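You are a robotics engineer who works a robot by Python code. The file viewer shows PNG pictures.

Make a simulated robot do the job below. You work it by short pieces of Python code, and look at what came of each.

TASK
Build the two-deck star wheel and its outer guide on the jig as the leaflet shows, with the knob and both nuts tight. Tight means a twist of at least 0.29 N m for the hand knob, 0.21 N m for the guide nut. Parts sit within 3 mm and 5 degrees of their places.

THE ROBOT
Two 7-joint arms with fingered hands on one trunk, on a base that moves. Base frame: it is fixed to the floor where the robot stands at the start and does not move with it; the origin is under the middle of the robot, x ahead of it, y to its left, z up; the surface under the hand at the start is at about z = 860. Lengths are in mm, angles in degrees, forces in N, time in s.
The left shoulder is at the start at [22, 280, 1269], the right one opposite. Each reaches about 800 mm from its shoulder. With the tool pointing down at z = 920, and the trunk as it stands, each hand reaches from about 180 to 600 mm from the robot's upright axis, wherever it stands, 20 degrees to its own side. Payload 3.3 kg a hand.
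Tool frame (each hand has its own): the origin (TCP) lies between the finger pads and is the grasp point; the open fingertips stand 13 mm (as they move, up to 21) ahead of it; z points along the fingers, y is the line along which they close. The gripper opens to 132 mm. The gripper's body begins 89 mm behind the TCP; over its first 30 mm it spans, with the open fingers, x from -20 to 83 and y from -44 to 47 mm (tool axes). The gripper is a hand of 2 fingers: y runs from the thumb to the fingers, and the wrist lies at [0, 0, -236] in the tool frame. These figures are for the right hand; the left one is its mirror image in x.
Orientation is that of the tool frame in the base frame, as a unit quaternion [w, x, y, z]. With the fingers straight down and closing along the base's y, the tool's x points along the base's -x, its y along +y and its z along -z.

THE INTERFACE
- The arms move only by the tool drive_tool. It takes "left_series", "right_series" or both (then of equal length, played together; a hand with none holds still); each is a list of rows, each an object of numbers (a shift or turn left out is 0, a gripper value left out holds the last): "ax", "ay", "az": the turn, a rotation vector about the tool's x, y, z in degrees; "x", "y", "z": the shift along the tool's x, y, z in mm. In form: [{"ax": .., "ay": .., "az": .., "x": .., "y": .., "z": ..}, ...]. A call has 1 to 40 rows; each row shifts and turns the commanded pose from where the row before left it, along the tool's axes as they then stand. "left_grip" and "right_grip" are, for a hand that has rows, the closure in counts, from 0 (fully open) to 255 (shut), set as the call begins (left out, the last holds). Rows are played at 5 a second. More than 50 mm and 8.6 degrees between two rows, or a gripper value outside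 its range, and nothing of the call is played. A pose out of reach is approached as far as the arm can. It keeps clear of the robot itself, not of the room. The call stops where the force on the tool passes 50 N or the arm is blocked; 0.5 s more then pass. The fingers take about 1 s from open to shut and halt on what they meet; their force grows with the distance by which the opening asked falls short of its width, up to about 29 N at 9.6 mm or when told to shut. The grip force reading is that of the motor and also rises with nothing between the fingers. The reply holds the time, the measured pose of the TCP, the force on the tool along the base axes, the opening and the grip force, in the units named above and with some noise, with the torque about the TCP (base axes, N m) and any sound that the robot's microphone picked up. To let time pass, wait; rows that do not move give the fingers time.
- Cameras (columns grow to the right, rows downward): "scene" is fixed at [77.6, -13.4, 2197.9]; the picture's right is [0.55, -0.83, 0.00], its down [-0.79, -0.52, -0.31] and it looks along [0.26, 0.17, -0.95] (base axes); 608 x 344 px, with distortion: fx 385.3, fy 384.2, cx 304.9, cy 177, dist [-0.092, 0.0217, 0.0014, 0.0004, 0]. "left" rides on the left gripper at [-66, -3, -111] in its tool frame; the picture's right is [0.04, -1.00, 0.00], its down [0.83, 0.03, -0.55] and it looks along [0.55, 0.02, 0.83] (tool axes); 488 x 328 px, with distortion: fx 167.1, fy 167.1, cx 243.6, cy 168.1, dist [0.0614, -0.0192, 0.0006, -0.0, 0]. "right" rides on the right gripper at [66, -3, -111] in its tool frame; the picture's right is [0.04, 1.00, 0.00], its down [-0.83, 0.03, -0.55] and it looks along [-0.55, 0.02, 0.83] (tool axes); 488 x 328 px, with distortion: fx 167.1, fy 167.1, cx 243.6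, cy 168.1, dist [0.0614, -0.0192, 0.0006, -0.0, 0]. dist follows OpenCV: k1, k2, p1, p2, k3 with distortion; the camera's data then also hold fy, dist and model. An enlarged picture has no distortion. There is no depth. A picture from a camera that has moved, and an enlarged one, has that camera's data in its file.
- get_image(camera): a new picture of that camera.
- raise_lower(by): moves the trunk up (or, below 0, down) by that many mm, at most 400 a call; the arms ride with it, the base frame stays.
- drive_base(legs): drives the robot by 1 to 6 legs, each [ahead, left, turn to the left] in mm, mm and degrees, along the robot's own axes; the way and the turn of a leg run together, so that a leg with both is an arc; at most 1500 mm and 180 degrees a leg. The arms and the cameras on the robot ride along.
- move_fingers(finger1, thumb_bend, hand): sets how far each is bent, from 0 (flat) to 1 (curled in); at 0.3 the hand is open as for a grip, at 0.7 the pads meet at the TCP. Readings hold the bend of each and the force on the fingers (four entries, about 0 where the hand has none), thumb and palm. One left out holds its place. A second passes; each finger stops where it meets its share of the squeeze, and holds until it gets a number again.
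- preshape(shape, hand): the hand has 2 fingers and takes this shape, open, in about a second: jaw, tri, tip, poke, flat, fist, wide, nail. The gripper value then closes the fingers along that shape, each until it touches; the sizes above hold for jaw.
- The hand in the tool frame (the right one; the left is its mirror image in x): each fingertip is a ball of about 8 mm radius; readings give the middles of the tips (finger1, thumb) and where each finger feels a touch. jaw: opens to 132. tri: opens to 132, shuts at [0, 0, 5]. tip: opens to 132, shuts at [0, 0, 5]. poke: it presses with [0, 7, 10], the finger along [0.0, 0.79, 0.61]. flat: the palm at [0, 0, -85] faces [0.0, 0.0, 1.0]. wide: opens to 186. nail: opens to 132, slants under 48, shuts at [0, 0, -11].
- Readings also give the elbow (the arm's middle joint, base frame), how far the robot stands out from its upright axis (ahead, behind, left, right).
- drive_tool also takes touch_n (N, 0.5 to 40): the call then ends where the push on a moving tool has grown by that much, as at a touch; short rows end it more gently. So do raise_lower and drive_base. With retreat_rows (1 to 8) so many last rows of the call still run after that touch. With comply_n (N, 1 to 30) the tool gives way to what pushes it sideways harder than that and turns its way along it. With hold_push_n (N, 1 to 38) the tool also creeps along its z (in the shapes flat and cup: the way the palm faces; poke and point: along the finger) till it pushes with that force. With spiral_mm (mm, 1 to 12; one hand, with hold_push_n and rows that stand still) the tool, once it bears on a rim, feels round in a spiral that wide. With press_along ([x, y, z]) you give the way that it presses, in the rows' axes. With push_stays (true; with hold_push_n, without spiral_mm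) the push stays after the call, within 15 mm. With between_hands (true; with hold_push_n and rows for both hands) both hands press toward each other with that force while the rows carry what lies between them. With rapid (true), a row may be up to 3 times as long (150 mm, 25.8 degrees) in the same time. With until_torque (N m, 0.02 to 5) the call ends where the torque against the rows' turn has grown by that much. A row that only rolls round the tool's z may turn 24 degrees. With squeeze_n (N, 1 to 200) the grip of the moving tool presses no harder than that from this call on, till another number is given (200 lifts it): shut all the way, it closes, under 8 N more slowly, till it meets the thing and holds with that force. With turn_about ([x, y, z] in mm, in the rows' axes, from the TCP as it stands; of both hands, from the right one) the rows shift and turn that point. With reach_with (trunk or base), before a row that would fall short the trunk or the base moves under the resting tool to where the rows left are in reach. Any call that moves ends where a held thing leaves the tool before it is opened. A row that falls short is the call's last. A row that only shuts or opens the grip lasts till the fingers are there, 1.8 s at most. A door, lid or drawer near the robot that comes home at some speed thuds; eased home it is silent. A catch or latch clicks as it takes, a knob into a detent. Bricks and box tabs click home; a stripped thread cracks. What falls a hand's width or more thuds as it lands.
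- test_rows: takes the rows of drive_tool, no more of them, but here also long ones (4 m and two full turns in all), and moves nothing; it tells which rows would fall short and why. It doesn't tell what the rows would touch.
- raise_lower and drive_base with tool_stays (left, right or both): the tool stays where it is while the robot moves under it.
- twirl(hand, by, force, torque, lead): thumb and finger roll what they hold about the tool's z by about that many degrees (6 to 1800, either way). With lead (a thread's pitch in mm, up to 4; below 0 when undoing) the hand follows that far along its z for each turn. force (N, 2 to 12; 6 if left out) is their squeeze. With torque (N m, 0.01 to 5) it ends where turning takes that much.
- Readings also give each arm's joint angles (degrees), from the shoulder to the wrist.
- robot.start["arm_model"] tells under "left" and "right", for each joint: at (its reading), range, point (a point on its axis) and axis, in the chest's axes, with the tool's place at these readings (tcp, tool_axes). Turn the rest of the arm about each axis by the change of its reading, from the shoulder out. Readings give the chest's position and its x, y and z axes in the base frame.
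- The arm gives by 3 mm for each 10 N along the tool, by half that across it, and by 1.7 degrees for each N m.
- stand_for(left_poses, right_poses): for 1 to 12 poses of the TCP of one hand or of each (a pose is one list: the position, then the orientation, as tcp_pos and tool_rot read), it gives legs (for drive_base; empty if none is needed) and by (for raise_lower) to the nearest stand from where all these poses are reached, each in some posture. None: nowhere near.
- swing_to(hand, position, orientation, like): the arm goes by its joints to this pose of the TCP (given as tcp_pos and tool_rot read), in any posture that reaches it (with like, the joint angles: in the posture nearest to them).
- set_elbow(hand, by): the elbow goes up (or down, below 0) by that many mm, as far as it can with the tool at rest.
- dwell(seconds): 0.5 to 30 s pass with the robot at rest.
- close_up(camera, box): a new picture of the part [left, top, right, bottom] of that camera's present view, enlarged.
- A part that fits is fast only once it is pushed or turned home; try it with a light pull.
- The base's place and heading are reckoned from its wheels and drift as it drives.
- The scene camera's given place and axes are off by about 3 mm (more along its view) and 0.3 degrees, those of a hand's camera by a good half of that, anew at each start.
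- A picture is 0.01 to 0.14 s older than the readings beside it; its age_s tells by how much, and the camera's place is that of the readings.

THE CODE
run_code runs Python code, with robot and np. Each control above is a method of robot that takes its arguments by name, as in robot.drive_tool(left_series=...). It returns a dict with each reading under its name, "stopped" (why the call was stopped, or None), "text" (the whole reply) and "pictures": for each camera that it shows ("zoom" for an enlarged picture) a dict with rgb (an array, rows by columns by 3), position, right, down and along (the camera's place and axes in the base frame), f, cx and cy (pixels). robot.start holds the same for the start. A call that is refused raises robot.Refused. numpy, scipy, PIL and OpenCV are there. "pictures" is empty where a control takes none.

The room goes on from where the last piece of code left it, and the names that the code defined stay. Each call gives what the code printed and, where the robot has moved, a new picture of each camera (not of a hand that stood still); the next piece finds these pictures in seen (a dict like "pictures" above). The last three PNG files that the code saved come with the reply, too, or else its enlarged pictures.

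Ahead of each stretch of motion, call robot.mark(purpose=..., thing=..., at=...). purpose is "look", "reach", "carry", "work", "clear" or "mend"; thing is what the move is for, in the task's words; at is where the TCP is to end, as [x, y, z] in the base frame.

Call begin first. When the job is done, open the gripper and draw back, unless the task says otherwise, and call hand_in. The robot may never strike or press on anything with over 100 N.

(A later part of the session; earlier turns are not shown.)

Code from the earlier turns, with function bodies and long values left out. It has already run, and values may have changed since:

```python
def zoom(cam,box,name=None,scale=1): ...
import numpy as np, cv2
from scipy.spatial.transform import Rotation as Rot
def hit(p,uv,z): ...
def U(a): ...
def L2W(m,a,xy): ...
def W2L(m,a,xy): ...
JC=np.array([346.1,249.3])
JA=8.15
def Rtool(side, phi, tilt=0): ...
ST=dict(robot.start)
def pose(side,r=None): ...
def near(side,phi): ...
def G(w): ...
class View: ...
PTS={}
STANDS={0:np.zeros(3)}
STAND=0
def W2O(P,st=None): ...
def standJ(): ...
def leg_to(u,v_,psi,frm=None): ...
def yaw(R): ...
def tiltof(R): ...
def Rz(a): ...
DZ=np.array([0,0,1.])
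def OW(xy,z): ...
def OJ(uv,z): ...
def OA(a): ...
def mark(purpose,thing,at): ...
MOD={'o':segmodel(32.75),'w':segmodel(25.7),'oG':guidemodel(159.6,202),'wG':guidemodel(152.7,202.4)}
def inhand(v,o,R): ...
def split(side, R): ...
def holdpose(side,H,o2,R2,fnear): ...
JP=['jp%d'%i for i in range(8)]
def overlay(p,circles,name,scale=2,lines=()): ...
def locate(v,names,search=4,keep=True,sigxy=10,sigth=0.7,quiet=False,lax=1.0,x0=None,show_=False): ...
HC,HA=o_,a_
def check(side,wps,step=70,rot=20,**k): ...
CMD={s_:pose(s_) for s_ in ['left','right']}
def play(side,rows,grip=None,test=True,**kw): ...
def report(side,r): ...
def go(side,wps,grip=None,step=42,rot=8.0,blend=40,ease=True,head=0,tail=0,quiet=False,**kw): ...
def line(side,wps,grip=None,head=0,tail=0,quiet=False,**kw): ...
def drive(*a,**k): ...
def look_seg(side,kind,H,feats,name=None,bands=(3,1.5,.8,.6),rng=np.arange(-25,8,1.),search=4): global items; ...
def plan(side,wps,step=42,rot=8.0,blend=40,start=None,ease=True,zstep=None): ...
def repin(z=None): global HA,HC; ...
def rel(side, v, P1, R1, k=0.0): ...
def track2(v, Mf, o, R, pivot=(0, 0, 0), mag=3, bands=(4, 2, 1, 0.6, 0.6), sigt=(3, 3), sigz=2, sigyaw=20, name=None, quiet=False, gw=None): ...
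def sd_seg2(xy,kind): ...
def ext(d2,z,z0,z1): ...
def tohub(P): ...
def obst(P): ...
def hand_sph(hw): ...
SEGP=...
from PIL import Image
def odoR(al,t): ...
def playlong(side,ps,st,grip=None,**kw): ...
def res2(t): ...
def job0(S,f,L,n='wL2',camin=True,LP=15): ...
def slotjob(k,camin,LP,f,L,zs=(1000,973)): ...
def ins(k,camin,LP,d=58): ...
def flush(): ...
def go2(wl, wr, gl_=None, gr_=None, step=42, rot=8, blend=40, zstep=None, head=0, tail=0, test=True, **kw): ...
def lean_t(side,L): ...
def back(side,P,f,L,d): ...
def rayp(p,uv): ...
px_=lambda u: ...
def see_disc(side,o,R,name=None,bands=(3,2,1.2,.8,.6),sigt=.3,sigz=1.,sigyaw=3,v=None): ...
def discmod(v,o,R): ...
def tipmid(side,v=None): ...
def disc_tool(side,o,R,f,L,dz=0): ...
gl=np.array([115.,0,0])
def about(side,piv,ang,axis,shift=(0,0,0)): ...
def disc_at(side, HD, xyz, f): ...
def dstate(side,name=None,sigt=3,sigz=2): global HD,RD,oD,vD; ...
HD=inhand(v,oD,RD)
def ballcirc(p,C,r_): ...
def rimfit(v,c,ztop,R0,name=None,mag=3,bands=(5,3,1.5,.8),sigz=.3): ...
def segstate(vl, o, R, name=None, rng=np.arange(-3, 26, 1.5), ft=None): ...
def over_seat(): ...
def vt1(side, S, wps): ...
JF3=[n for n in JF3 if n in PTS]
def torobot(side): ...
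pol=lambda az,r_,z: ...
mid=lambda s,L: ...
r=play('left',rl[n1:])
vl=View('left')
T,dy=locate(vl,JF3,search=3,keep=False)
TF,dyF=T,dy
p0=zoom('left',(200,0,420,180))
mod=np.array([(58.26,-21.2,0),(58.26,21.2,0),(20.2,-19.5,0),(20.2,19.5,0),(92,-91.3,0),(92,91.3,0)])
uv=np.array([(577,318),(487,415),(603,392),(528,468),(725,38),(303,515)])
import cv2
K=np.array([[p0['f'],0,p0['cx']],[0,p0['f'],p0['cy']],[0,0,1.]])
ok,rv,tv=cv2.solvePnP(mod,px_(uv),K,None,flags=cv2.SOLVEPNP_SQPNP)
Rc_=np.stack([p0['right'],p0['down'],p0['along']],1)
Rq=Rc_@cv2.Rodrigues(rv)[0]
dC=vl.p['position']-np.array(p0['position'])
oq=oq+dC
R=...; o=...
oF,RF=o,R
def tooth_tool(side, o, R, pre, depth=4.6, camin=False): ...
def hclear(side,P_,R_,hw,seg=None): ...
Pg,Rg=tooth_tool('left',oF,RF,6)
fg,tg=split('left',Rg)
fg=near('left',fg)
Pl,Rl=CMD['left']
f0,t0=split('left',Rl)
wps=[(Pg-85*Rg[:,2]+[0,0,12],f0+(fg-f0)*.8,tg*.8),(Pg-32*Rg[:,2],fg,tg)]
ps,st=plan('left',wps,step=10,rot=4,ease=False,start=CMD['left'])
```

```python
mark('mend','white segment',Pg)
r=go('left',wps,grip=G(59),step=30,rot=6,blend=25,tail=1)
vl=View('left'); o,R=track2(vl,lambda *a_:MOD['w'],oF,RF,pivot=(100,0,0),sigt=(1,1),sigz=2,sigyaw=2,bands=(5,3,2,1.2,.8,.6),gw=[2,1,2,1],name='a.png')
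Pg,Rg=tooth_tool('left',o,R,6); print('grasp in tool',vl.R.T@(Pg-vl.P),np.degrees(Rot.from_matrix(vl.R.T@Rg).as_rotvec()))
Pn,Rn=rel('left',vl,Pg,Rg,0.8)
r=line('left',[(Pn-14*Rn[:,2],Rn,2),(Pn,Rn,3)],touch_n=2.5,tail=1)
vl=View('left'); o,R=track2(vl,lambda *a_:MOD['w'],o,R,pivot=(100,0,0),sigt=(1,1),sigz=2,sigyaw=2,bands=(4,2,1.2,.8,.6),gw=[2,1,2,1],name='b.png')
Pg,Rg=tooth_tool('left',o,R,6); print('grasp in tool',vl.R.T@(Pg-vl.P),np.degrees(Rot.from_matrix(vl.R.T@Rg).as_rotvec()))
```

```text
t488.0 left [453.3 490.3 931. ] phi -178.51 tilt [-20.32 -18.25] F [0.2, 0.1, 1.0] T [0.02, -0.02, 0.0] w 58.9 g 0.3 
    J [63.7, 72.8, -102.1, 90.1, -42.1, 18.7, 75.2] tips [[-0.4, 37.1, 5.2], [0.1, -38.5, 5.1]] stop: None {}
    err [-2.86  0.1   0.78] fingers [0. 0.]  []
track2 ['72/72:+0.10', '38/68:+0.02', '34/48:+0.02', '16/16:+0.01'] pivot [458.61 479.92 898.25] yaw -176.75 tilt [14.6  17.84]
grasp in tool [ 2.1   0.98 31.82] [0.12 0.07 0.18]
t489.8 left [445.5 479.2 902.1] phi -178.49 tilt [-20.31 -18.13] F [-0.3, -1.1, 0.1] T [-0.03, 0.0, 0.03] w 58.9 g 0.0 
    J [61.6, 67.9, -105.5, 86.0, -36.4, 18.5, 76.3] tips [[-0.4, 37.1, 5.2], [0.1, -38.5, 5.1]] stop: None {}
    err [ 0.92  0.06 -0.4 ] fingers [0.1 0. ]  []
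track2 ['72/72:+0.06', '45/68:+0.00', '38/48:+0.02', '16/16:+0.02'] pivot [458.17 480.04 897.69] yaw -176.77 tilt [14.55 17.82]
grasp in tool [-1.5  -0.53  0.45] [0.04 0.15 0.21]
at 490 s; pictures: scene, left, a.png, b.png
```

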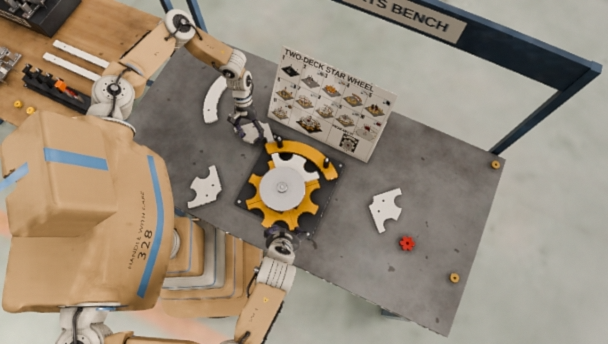

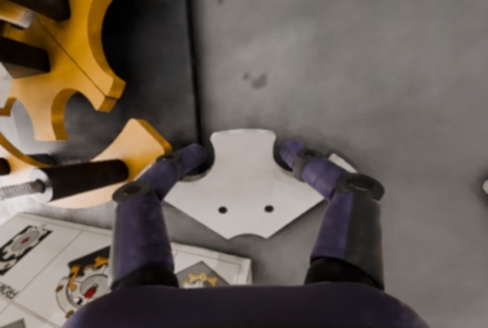

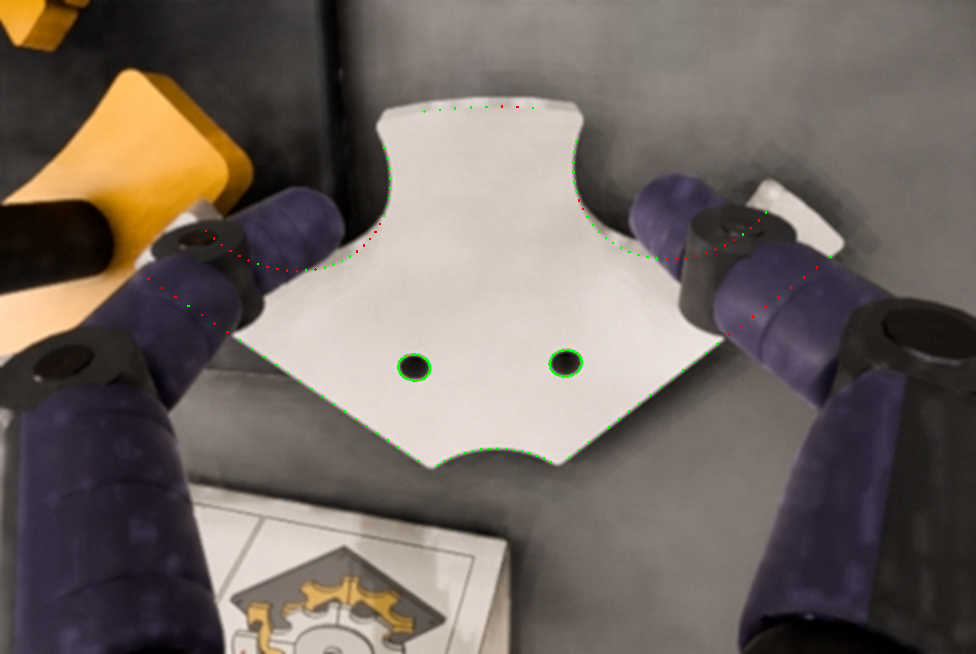

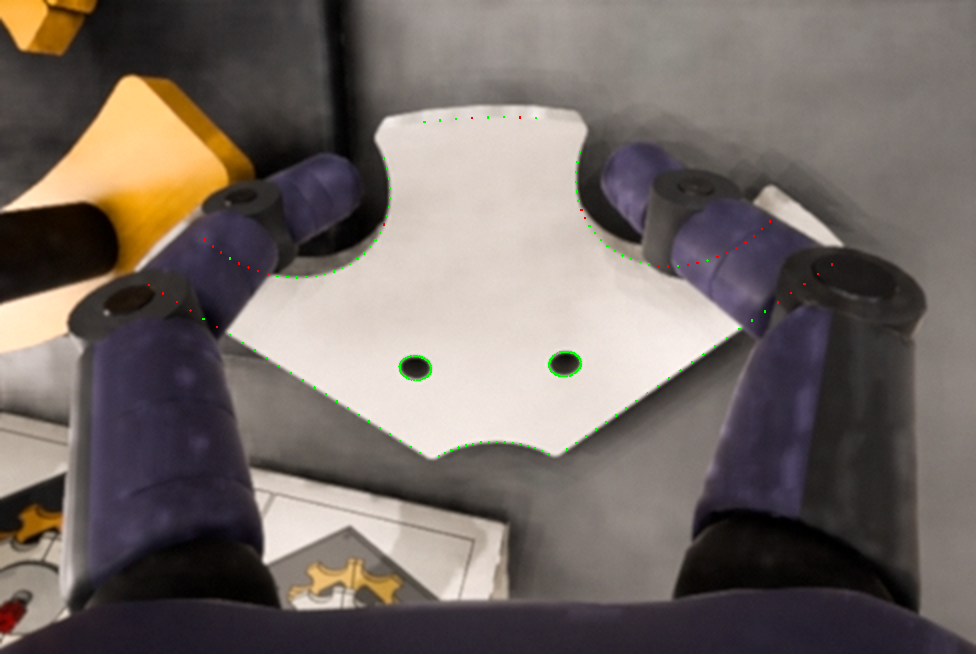

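```python
r=play('left',[dict(x=-1.1,y=-1.0,z=0.3),dict(y=-1.0)]+[dict(x=0.)]*6,grip=255); report('left',r)
vl=View('left'); o,R=track2(vl,lambda *a_:MOD['w'],o,R,pivot=(100,0,0),sigt=(3,3),sigz=2,sigyaw=3,bands=(5,3,2,1.2,.8,.6),gw=[2,1,2,1]); H=inhand(vl,o,R); print('grip point',H[0]+H[1]@gl,np.degrees(np.arcsin(H[1][:2,2])))
assert ST['left_gripper_width']>35
Pc,Rc=CMD['left']; f0,t0=split('left',Rc); fl=near('left',yaw(R))
wps=[(Pc+16*DZ+np.r_[2*U(OA(JA+90)),0],f0,t0+[0,4]),(Pc+62*DZ+np.r_[25*U(OA(JA+125)),0],fl,lean_t('left',-1))]
ps,st=plan('left',wps,step=22,rot=2.4,blend=8,start=CMD['left'],zstep=8)
def segclear(ps,H,sags=(0,),extra_=None):
    out={}
    for sg_ in sags:
        for P_,R_ in ps:
            o_,Rs=P_+R_@H[0],R_@H[1]; D=Rot.from_euler('y',-sg_,degrees=True).as_matrix(); S_=tohub(o_+(gl+(SEGP-gl)@D.T)@Rs.T)
            for k,d in obst(S_).items():
                if k!='plate': out[k]=min(out.get(k,999),round(float(d.min()),1))
            out['disc']=min(out.get('disc',999),round(float(ext(np.hypot(S_[:,0],S_[:,1])-75.3,S_[:,2],971.4,977.4).min()),1)); out['low']=min(out.get('low',9999),round(float(S_[:,2].min()),1))
    return out
print(len(ps),[segclear([p_],H,(0,8)) for p_ in ps[::3]])
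r=playlong('left',ps,st)
vl,o,R,H,_=look_seg('left','w',H,None,name='a.png',rng=np.arange(-20,20,1.)); print('nose-down',np.degrees(np.arcsin(R[2,0])))
```

```text
t491.5 left [443.6 480.3 900.4] phi -178.49 tilt [-20.31 -18.13] F [-0.4, 0.0, 0.5] T [0.03, 0.0, 0.01] w 39.7 g 28.4 
    J [61.3, 68.2, -105.4, 86.5, -36.2, 18.1, 76.4] tips [[0.5, 28.6, 5.1], [-0.1, -26.0, 3.6]] stop: None {}
    err [-0.37 -0.46 -1.26] fingers [27.1 26.9] [0.09, 0.05, -0.14] []
track2 ['72/72:+0.06', '29/68:-0.04', '38/48:+0.02', '16/16:-0.02'] pivot [459.51 479.88 897.65] yaw -176.98 tilt [15.33 17.32]
grip point [ 0.45  1.43 -1.45] [-5.38  0.6 ]
15 [{'guide': -2.3, 'deck': 63.8, 'block': 123.8, 'hub': 171.8, 'post': 11.0, 'disc': 132.3, 'low': 851.7}, {'guide': 13.5, 'deck': 66.9, 'block': 124.9, 'hub': 172.3, 'post': 14.5, 'disc': 126.2, 'low': 878.3}, {'guide': 21.6, 'deck': 68.0, 'block': 124.6, 'hub': 171.2, 'post': 19.7, 'disc': 122.9, 'low': 900.0}, {'guide': 30.1, 'deck': 70.5, 'block': 125.3, 'hub': 170.7, 'post': 25.3, 'disc': 120.5, 'low': 922.0}, {'guide': 38.7, 'deck': 74.3, 'block': 126.8, 'hub': 171.1, 'post': 31.4, 'disc': 118.6, 'low': 944.4}]
t494.9 left [425.2 500.1 962. ] phi -177.13 tilt [ 1.15 -0.2 ] F [0.4, 0.8, -0.6] T [0.01, 0.05, -0.01] w 39.7 g 28.8 
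    J [74.9, 64.4, -102.7, 118.5, -69.3, -19.5, 107.9] tips [[0.5, 28.6, 5.1], [-0.1, -26.0, 3.6]] stop: None {}
    err [-1.85  1.55 -0.84] fingers [27.1 26.5]  []
track: inliers ['72/72', '37/68', '37/48', '16/16'] rms 0.059 off [ 0.14 -0.04  0.    0.01] pivot [425.85 497.73 964.38] yaw -177.35 tilt [ 0.15 -0.33]
   sag in hand [1.28 0.6 ] grip point [ 0.42  1.4  -1.59]
nose-down 0.13412859889296433
at 495 s; pictures: scene, left, a.png
```

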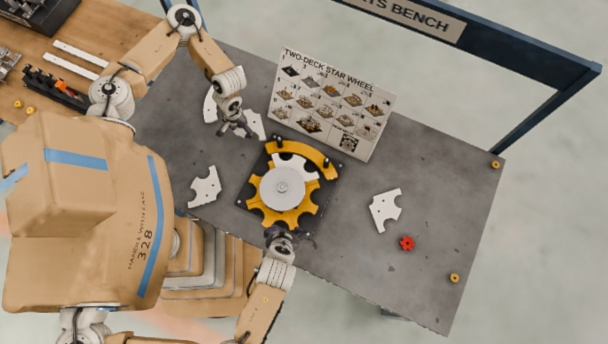

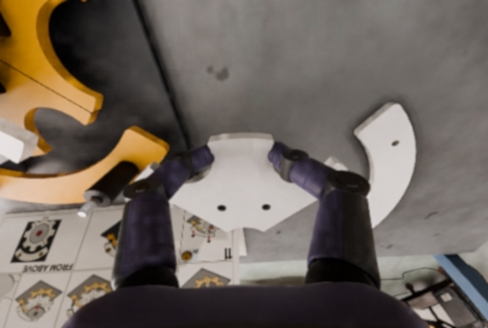

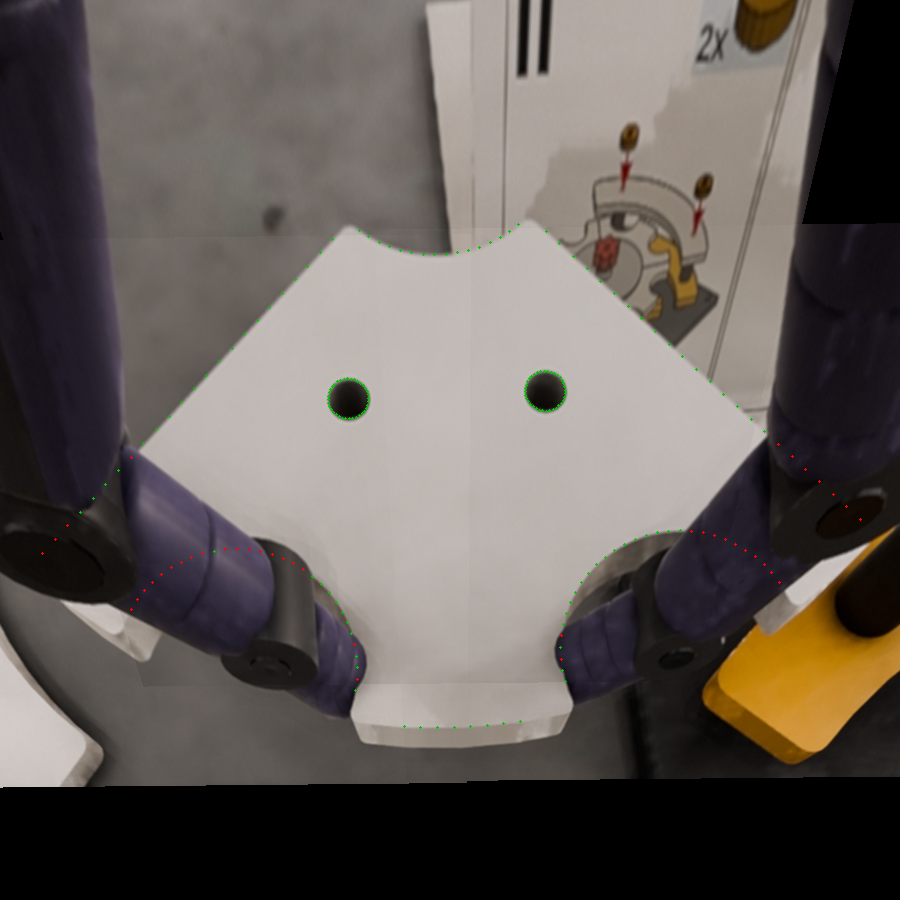

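```python
def sweep(side,to,n=24):
    a,l,th=leg_to(*to); x,y,h=ST['robot x, y, heading']; P,R=pose(side); q=W2L(np.array([x,y]),h,P[:2]); out=[]
    for s in np.linspace(0,1,n):
        t=np.radians(th*s)+1e-9; d=np.array([[np.sin(t),-(1-np.cos(t))],[1-np.cos(t),np.sin(t)]])/t@np.array([a,l])*s
        out.append((np.r_[L2W(L2W(np.array([x,y]),h,d),h+th*s,q),P[2]],Rz(th*s)@R))
    return out
S1=(-418,-98,8)
ps=sweep('left',S1); print([tohub(p_[0]).round() for p_ in ps[::4]]); c=segclear(ps,H,(0,10,25)); print(c); assert min(c[k] for k in('post','disc','guide','deck'))>20
print([tohub(p_[0]).round() for p_ in sweep('right',S1)[::4]])
mark('carry','white segment',OJ((-115,0),975))
r=drive(S1)
vl,o,R,H,_=look_seg('left','w',H,None,rng=np.arange(-20,20,1.)); print('nose-down',np.degrees(np.arcsin(R[2,0])))
v=View('right'); items=[]; T,dy=locate(v,JF3+JP[2:],search=9,keep=False,sigxy=20,sigth=2); Image.fromarray(v.p['rgb']).resize((976,656),Image.LANCZOS).save('a.png')
```

```text
[array([117., 232., 963.]), array([ 70., 274., 963.]), array([ 16., 305., 963.]), array([-43., 324., 963.]), array([-105.,  330.,  963.]), array([-167.,  323.,  963.])]
{'guide': 28.6, 'deck': 67.9, 'block': 121.7, 'hub': 166.9, 'post': 35.1, 'disc': 116.6, 'low': 915.0}
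[array([-131.,  -89., 1064.]), array([-105.,  -92., 1064.]), array([ -78.,  -89., 1064.]), array([ -53.,  -81., 1064.]), array([ -30.,  -68., 1064.]), array([ -10.,  -51., 1064.])]
legs [[ 112.58 -404.56   69.62]]
stand [-420.78 -105.63    7.68] None t 498.4 [492.0, 308.0, 601.0, 383.0] ['cut short: leg 1']
track: inliers ['72/72', '33/68', '35/48', '16/16'] rms 0.063 off [ 0.16 -0.11  0.    0.  ] pivot [ 93.39 534.59 964.15] yaw -107.87 tilt [1.69 3.55]
   sag in hand [5.04 0.7 ] grip point [ 1.07  1.15 -1.5 ]
nose-down 3.8955590685009236
located stud:0.18 jp3:0.51 shift [-5.4   3.39 -0.72 -0.1  -0.05 -1.53]
at 498 s; pictures: scene, right, left, a.png
```

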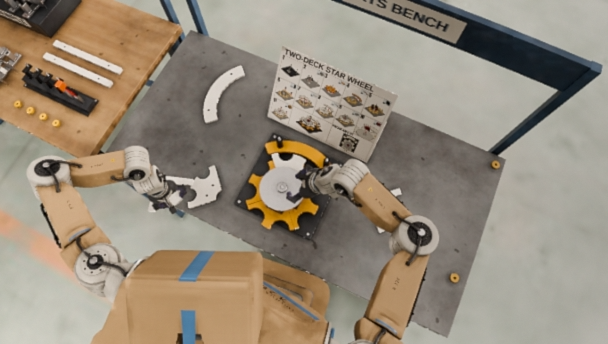

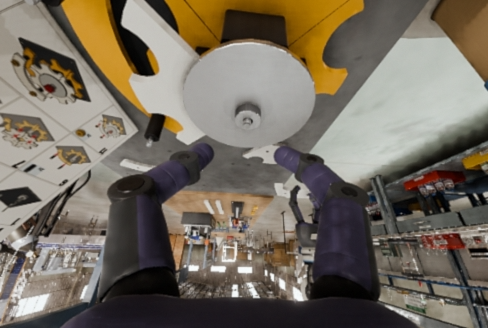

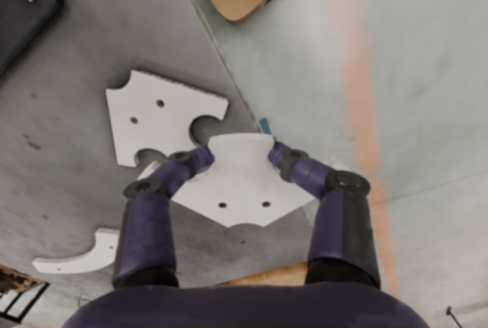

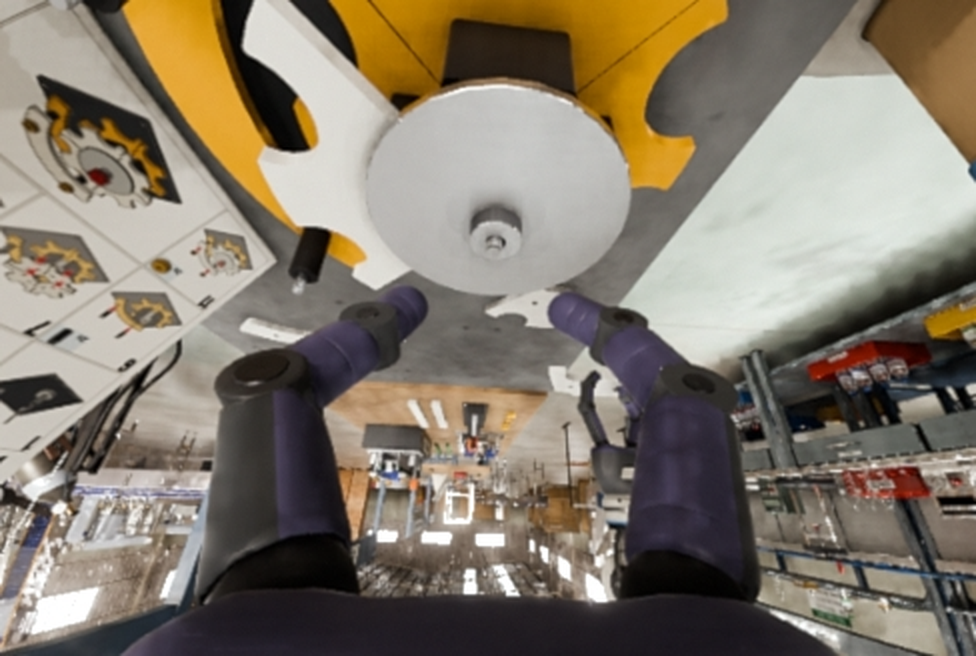

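```python
HL=H
def outer_mod(kind='w'):
    X,N,Gp=MOD[kind]; k=(np.hypot(X[:,0],X[:,1])>80)&(Gp>0); return X[k],N[k],Gp[k]-1
DMOD=discmod
def discmod(v,o,R):
    X,N,Gp=DMOD(v,o,R)
    if STUD[0]: k=Gp>0; return X[k],N[k],Gp[k]
    return X,N,Gp
STUD=[True]
c0=T(np.r_[HC,989.4]); v,oD,RD=see_disc('right',c0,Rz(0),None,sigt=.2,sigz=1.5,sigyaw=6,v=v,bands=(6,4,2,1.2,.8,.6))
v,oD,RD=see_disc('right',oD,RD,'a.png',sigt=.2,sigz=1.5,sigyaw=6,v=v)
o0,R0=track2(v,lambda *a_:outer_mod(),oD-18.2*DZ,Rz(OA(HA)),pivot=(100,0,0),sigt=(.3,.3),sigz=.7,sigyaw=3,bands=(6,4,2,1.2,.8,.6),name='b.png'); print('disc',oD,'seg0 origin',o0,yaw(R0),'predicted',OW(HC,971.2),OA(HA))
items=[]; T1,dy1=locate(vl,['wL1a','wL1b'],search=12,keep=False,sigxy=20,sigth=2)
```

```text
track2 ['0/0:+9.00', '7/23:+0.58', '54/63:+0.02', '22/33:-0.08'] pivot [326.9  256.52 986.19] yaw 5.35 tilt [-0.13  0.61]
track2 ['0/0:+9.00', '5/22:+0.60', '55/66:+0.01', '20/30:-0.07'] pivot [326.89 256.47 986.35] yaw 6.43 tilt [-0.2   0.75]
track2 ['49/68:-0.02', '23/24:-0.01'] pivot [426.83 268.85 970.98] yaw 7.46 tilt [0.47 0.31]
disc [326.88 256.52 990.34] seg0 origin [327.68 255.86 971.87] 7.4619557172942335 predicted [331.97 252.68 971.2 ] 6.043059184633337
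located wL1a:0.07 wL1b:0.06 shift [-8.55 -0.52 -0.34  0.    0.02  1.15]
at 498 s; pictures: a.png, b.png
```

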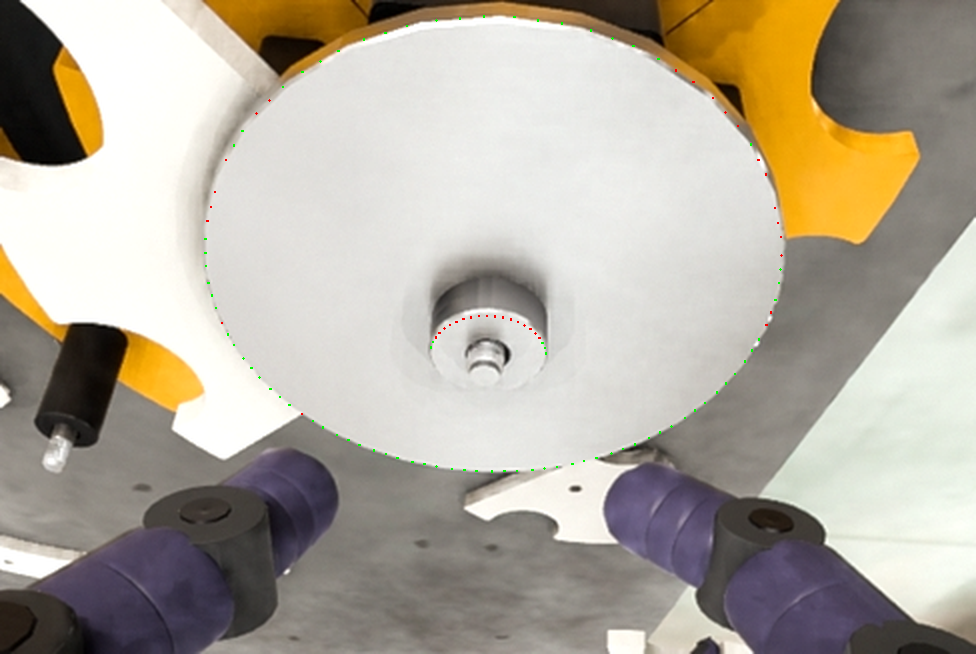

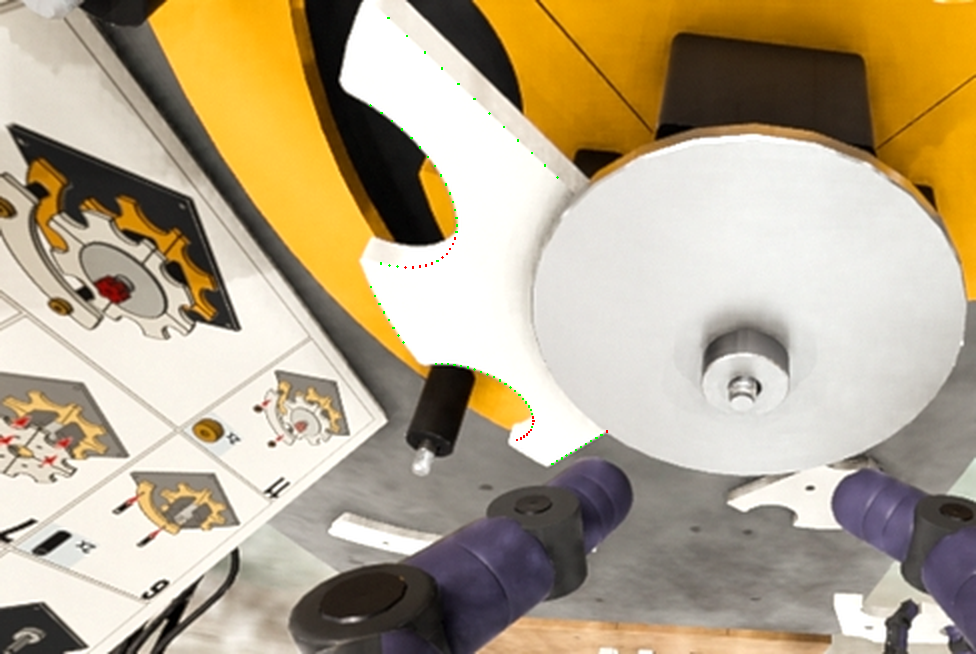

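```python
def setstand(cO,dth):
    a_=STANDS[STAND][2]-dth; STANDS[STAND]=np.r_[HC-JC-(Rz(a_)[:2,:2]@(np.asarray(cO)[:2]-JC)),a_]
setstand((327.2,256.2),1.05); HA+=0.3; print(OW(HC,0),OA(HA),standJ(),W2O(PTS['wL1a'])-T1(PTS['wL1a']))
for k in range(4):
    for i,s in enumerate((-1,1)):
        pass
print([W2L(HC,HA,PTS[n]).round(1) for n in JP])
def nominal(): 
    global TF,dyF
    TF,dyF=(lambda P:W2O(P)),-STANDS[STAND][2]
nominal()
def segtool(side,H,c,a,d,ztop,up=0.):
    # tool pose that holds the segment d mm out from the hub centre c along a; ztop at the holes
    R2=Rz(a)@Rot.from_euler('y',up,degrees=True).as_matrix(); o2=np.r_[np.asarray(c)[:2]+(58.26+d)*U(a),ztop]-R2@[58.26,0,0]
    return holdpose(side,H,o2,R2,split(side,CMD[side][1])[0])
f0,t0=split('left',CMD['left'][1]); Pe,fe,te=segtool('left',HL,OW(HC,0),OA(HA+180),72,988,up=4); print(Pe,fe-f0,te)
mid=lambda s:(f0+(fe-f0)*s,t0+(te-t0)*s)
wl=[(OJ((-190,200),988),*mid(.45)),(OJ((-196,70),988),*mid(.88)),(Pe,fe,te)]
fD=split('right',CMD['right'][1])[0]; LD=-28; oD=np.r_[327.0,256.4,990.2]
P1,R1=disc_tool('right',oD,np.eye(3),fD,LD); wr=[(P1+45*DZ-8*R1[:,2],fD,lean_t('right',LD)),(P1+20*DZ,fD,lean_t('right',LD))]
pl,_=plan('left',wl,step=18,rot=2.4,blend=50,start=CMD['left']); c=segclear(pl,HL,(0,8,20)); print(len(pl),c); assert min(c[k] for k in('post','disc','block','deck'))>8
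Pin=segtool('left',HL,OW(HC,0),OA(HA+180),0,971,up=10)
print(check('left',wl+[Pin]),go2(wl,wr,step=18,rot=2.4,blend=50,test='only'))
```

```text
[327.2 256.2   0. ] 7.393059184633336 [-418.47 -102.13    6.63] [-1.37 -0.66  0.39]
[array([ 58.1, -21.5]), array([58.4, 20.9]), array([21.5, 58.1]), array([-20.9,  58.4]), array([-58.1,  21.5]), array([-58.4, -20.9]), array([-21.5, -58.1]), array([ 20.9, -58.4])]
[140.43 233.12 982.33] -64.74729623940105 [-0.7   9.04]
30 {'guide': 207.1, 'deck': 37.1, 'block': 25.5, 'hub': 71.6, 'post': 241.5, 'disc': 18.0, 'low': 917.0}
(True, 'every row is in reach', 6) (30, 'every row is in reach\nleft fingertips at the last pose, as now bent (base frame): [[144.0, 207.0, 979.0], [137.0, 259.0, 978.0]]\nright fingertips at the last pose, as now bent (base frame): [[297.0, 250.0, 1005.0], [358.0, 261.0, 1006.0]]')
at 498 s; pictures: scene
```

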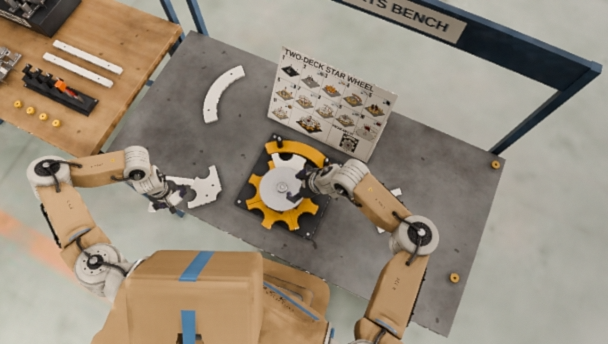

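```python
repin(); print([W2L(HC,HA,PTS[n]).round(1) for n in JP[:2]],PTS['jp0'][2])
r=go2(wl,wr,step=18,rot=2.4,blend=50)
vl,o,R,HL,_=look_seg('left','w',HL,None,rng=np.arange(-12,12,1.)); print('nose-down',np.degrees(np.arcsin(R[2,0])))
Image.fromarray(vl.p['rgb']).resize((976,656),Image.LANCZOS).save('a.png')
p=vl.z(OW(HC+58*U(HA+180),970),4); overlay(p,[(W2O(PTS[n]),2.5,(255,0,0)) for n in JP]+[(W2O(PTS['stud']),4,(255,0,0))],'b.png')
v,oD,RD=see_disc('right',oD,RD,'c.png',sigt=.2,sigz=1.5,sigyaw=6,bands=(4,2,1.2,.8,.6))
```

```text
pins [0, 2, 6] [-0.17  0.19] turn -0.30 [2.37 1.44 1.56]
[array([ 58.1, -21.5]), array([58.4, 20.9])] 969.9785676076253
t505.4 left [139.8 235.1 981.8] phi -172.45 tilt [9.25 0.26] F [-0.3, -0.4, -1.1] T [0.0, 0.04, 0.01] w 39.4 g 29.5 
    J [90.2, -5.8, -118.7, 122.1, -68.7, -23.4, 117.7] tips [[0.2, 27.7, 4.1], [-0.1, -26.0, 3.6]] stop: None {}
    err [-0.63  1.98 -0.53] fingers [26.9 26.7]  []
t505.4 right [ 329.1  252.4 1011.6] phi -79.53 tilt [-4.89 26.64] F [0.5, -0.3, -0.3] T [0.02, 0.01, -0.01] w 45.8 g 0.0 
    J [76.6, 2.9, -92.9, 68.2, -55.1, -0.9, -22.8] tips [[-0.6, 30.9, 6.1], [-0.4, -31.0, 5.4]] stop: None {}
    err [ 1.69 -1.78  0.96] fingers [0. 0.]  []
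track: inliers ['72/72', '38/68', '35/48', '16/16'] rms 0.063 off [ 0.18 -0.07  0.14  0.08] pivot [140.92 233.26 983.79] yaw -172.50 tilt [-1.32 -0.05]
   sag in hand [7.84 0.77] grip point [ 1.33  1.28 -1.48]
nose-down -1.317826057100161
track2 ['0/0:+9.00', '19/22:+0.09', '51/72:+0.02', '7/24:-0.39'] pivot [327.97 255.65 987.01] yaw 6.24 tilt [-0.12  0.31]
at 505 s; pictures: scene, right, left, a.png, b.png, c.png
```

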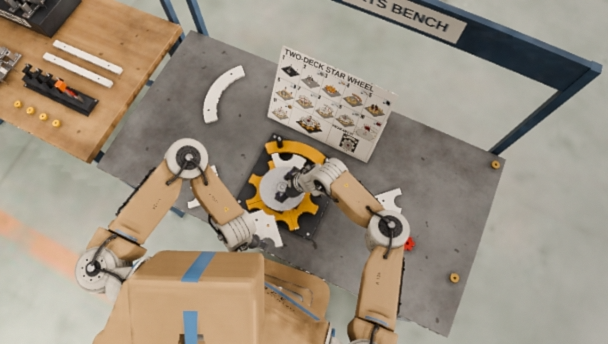

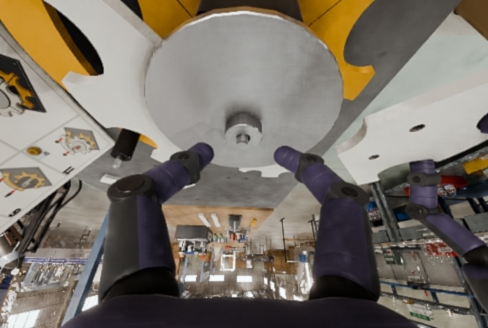

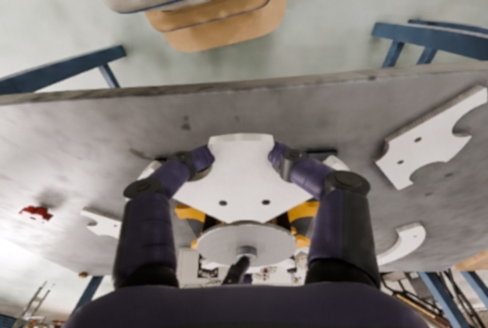

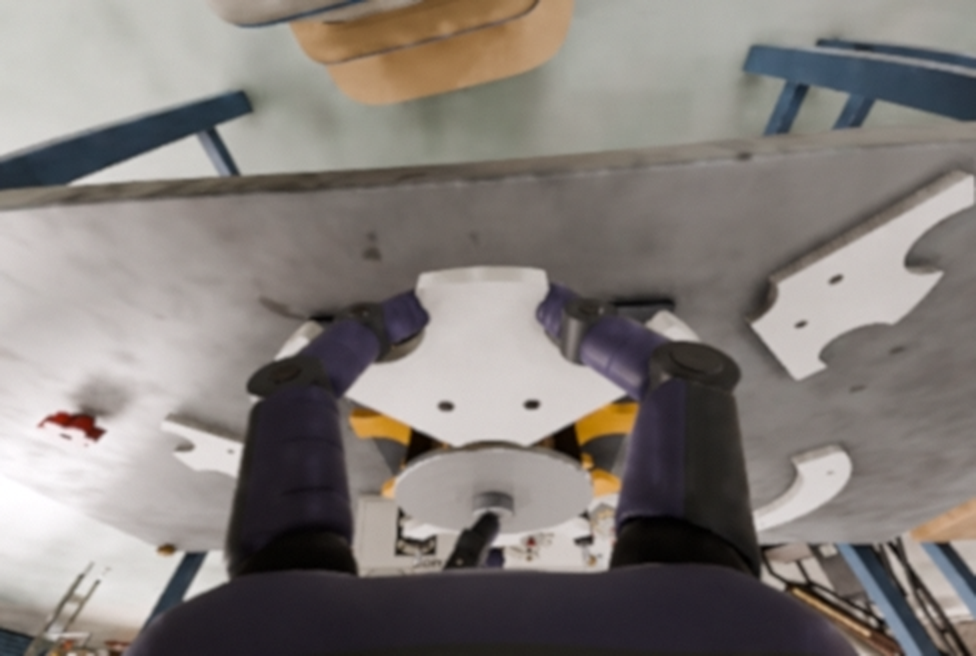

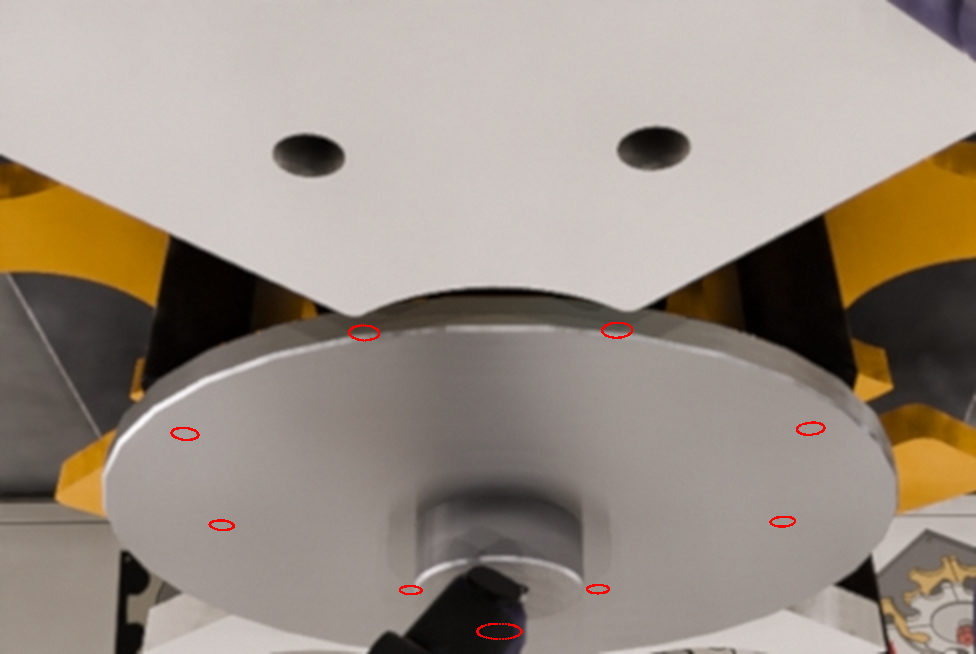

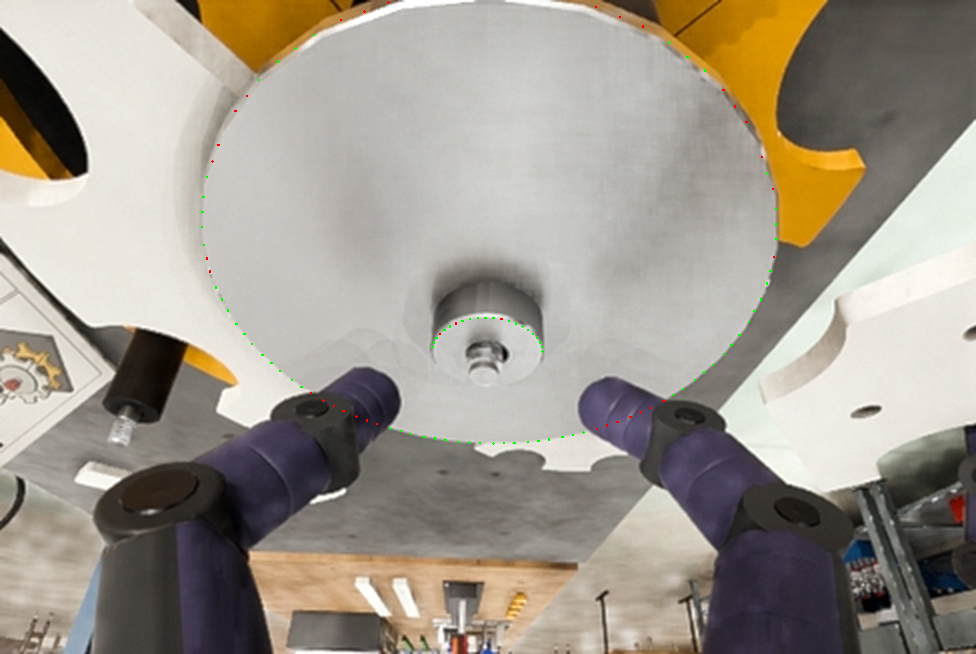

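```python
def take_disc(side,v,oD_,RD_,f,L,sq=17):
    global oD,RD,HD,zseat
    P1,R1=disc_tool(side,oD_,RD_,f,L); Pn,Rn=rel(side,v,P1,R1,0.7)
    mark('reach','clamp disc',P1)
    r=line(side,[(Pn+10*DZ,Rn,1),(Pn+4*DZ,Rn,1)],tail=1,quiet=True)
    v,oD,RD=see_disc(side,oD_,RD_,None,sigt=.2,sigz=1); HD=inhand(v,oD,RD); d=dstate(side,sigt=.2)
    Pc,Rc=CMD[side]; Pn=Pc+np.r_[d[:2]*.8,0]
    r=line(side,[(Pn-2.5*DZ,Rc,1),(Pn-8*DZ,Rc,3)],touch_n=2.5,quiet=True); print(r['stopped'])
    v,oD,RD=see_disc(side,oD,RD,None,sigt=.2,sigz=1.5); HD=inhand(v,oD,RD); d=dstate(side,sigt=.2)
    Pc,Rc=CMD[side]; fw=np.r_[U(f),0]; dd=np.r_[d[:2],0]-0.5*fw
    r=line(side,[(Pc+dd*.6-1.2*DZ,Rc,1)],tail=5,grip=255,squeeze_n=sq); d=dstate(side,sigt=.3); zseat=oD[2]; return d
def lift_disc(side,h):
    Pc,Rc=CMD[side]; dz=zseat+h-oD[2]; mark('work','clamp disc',Pc+dz*DZ)
    F=np.array(ST[side+'_force']); 
    r=line(side,[(Pc+dz*DZ,Rc,max(2,int(abs(dz)/2.4)))],tail=1); d=dstate(side); print('disc over seat %.1f'%(oD[2]-zseat)); return d
d=take_disc('right',v,oD,RD,fD,LD)
assert ST['right_gripper_width']>25 and d[2]>-2
d=lift_disc('right',13.2)
vl,o,R,HL,_=look_seg('left','w',HL,None,rng=np.arange(-4,4,1.))
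p=vl.z(OW(HC+58*U(HA+180),970),5); overlay(p,[(W2O(PTS[n]),2.5,(255,0,0)) for n in JP],'b.png')
```

```text
track2 ['0/0:+9.00', '21/22:-0.03', '56/72:+0.01', '3/24:+0.04'] pivot [327.4  256.25 985.53] yaw 5.76 tilt [-0.12  0.13]
track2 ['0/0:+9.00', '21/22:+0.02', '55/72:+0.02', '2/24:-0.45'] pivot [327.33 256.37 985.47] yaw 5.70 tilt [-0.1   0.12]
   boss - tips: to camera -2.37  along pinch 1.24  up -4.32 | tilt [-0.1   0.12] yaw in hand 85.3 w 45.8
stopped in row 4 (right hand): the force on the tool changed by as much as was asked; the commanded pose now lies on the row's line, as far along as the tool got
track2 ['0/0:+9.00', '20/22:+0.01', '53/72:+0.01', '2/24:-0.33'] pivot [327.61 255.36 986.16] yaw 5.97 tilt [-0.11  0.18]
track2 ['0/0:+9.00', '22/22:-0.02', '53/72:+0.01', '1/24:-0.38'] pivot [327.68 255.3  986.2 ] yaw 5.90 tilt [-0.08  0.21]
   boss - tips: to camera 0.70  along pinch 0.22  up -1.23 | tilt [-0.08  0.21] yaw in hand 85.5 w 45.8
t509.2 right [327.9 255.  990.9] phi -79.63 tilt [-4.85 26.49] F [-0.4, 0.9, 2.2] T [0.02, -0.04, 0.01] w 28.3 g 14.3 
    J [74.7, 1.3, -94.4, 64.3, -53.1, -0.5, -25.2] tips [[-0.3, 20.2, 4.5], [0.0, -22.0, 4.4]] stop: None {}
    err [-0.07  1.25  0.1 ] fingers [15.  14.6] [-0.81, -0.2, 3.28] []
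track2 ['0/0:+9.00', '22/22:+0.01', '53/72:+0.01', '5/24:-0.51'] pivot [327.14 255.67 986.  ] yaw 6.15 tilt [-0.05  0.17]
   boss - tips: to camera 1.31  along pinch 0.10  up -0.30 | tilt [-0.05  0.17] yaw in hand 85.7 w 28.3
t510.5 right [ 328.1  255.5 1001.8] phi -79.68 tilt [-4.66 26.35] F [0.9, -1.1, -3.3] T [-0.02, -0.01, -0.01] w 26.8 g 17.1 
    J [75.9, 1.7, -93.5, 66.2, -54.6, -1.0, -23.6] tips [[-0.2, 19.8, 4.6], [0.0, -22.0, 4.4]] stop: None {}
    err [ 0.55  0.99 -2.16] fingers [14.2 15. ]  []
track2 ['0/0:+9.00', '0/22:-0.45', '51/72:+0.01', '24/24:-0.01'] pivot [328.33 255.14 996.92] yaw 4.94 tilt [-0.22 -0.18]
   boss - tips: to camera 2.39  along pinch -0.53  up -0.91 | tilt [-0.22 -0.18] yaw in hand 84.6 w 26.8
disc over seat 10.9
track: inliers ['72/72', '39/68', '35/48', '16/16'] rms 0.069 off [ 0.19 -0.06  0.12  0.15] pivot [141.18 233.28 983.66] yaw -172.64 tilt [-1.33  0.01]
   sag in hand [7.75 0.69] grip point [ 1.37  1.24 -1.43]
at 511 s; pictures: scene, right, b.png
```

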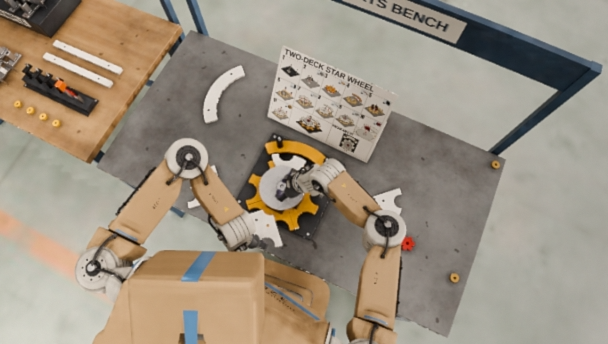

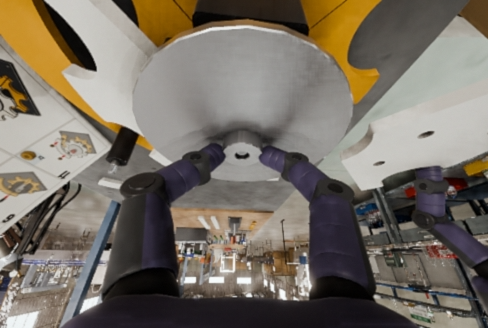

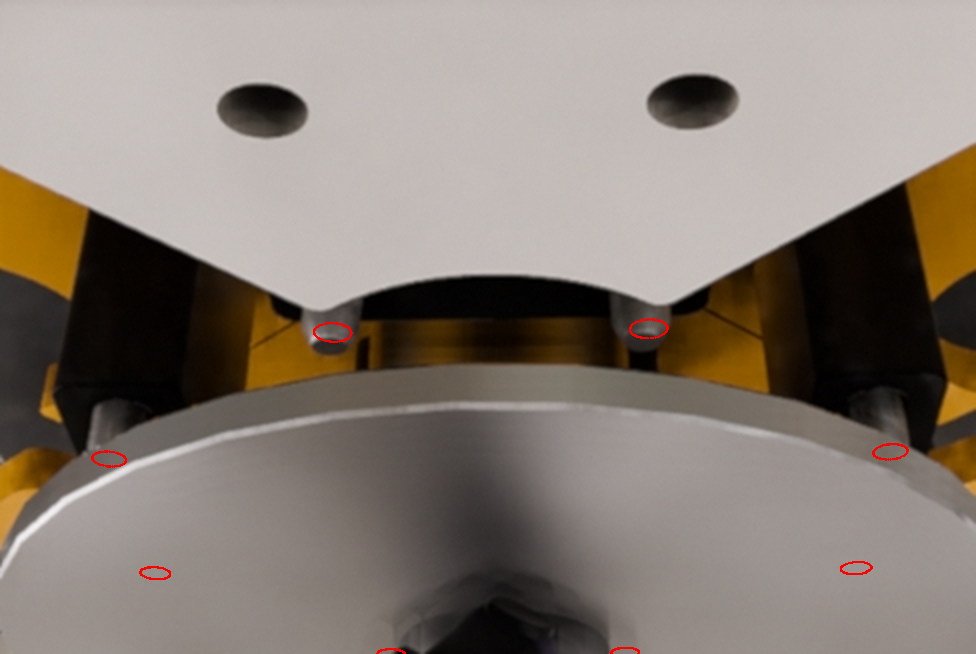

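```python
d=lift_disc('right',13.0)
vl,o,R,HL,_=look_seg('left','w',HL,None,rng=None)
oSr,RSr=track2(vD,lambda *a_:MOD['w'],o,R,pivot=(50,0,0),sigt=(.4,.4),sigz=3,sigyaw=.4,bands=(4,3,2,1.2,.8,.6),name='a.png'); print('segment: right cam - left cam',oSr+RSr@[50,0,0]-o-R@[50,0,0])
ol,Rl=rimfit(vl,oD,oD[2],RD,'b.png',mag=4,bands=(6,4,2,1.2,.8,.6),sigz=3); print('disc: right cam - left cam',oD-ol)
```

```text
t511.3 right [ 328.2  255.4 1002.7] phi -79.55 tilt [-4.86 26.33] F [1.3, -0.5, -3.4] T [-0.02, 0.0, -0.02] w 26.9 g 16.9 
    J [76.0, 1.8, -93.4, 66.2, -54.7, -0.8, -23.6] tips [[-0.2, 19.8, 4.6], [0.0, -22.0, 4.4]] stop: None {}
    err [ 0.48  0.38 -2.08] fingers [14.5 14.8]  []
track2 ['0/0:+9.00', '2/22:-0.43', '54/72:+0.00', '23/24:-0.02'] pivot [328.15 255.66 997.4 ] yaw 4.87 tilt [-0.18 -0.26]
   boss - tips: to camera 2.31  along pinch -0.47  up -0.99 | tilt [-0.18 -0.26] yaw in hand 84.4 w 26.9
disc over seat 11.4
track: inliers ['72/72', '38/68', '34/48', '16/16'] rms 0.060 off [ 0.19 -0.09  0.16  0.22] pivot [140.61 233.36 983.9 ] yaw -172.61 tilt [-1.19  0.02]
   sag in hand [7.91 0.71] grip point [ 1.25  1.28 -1.62]
track2 ['72/72:+0.02', '38/68:-0.01', '21/48:-0.03', '16/16:+0.01'] pivot [204.14 241.53 984.46] yaw -172.44 tilt [-1.07  0.21]
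segment: right cam - left cam [-1.42 -0.25 -0.79]
track2 ['37/57:-0.02', '36/39:+0.00'] pivot [326.85 256.4  991.78] yaw 4.68 tilt [-0.51 -0.13]
disc: right cam - left cam [ 1.39 -0.74 -1.38]
at 511 s; pictures: scene, a.png, b.png
```

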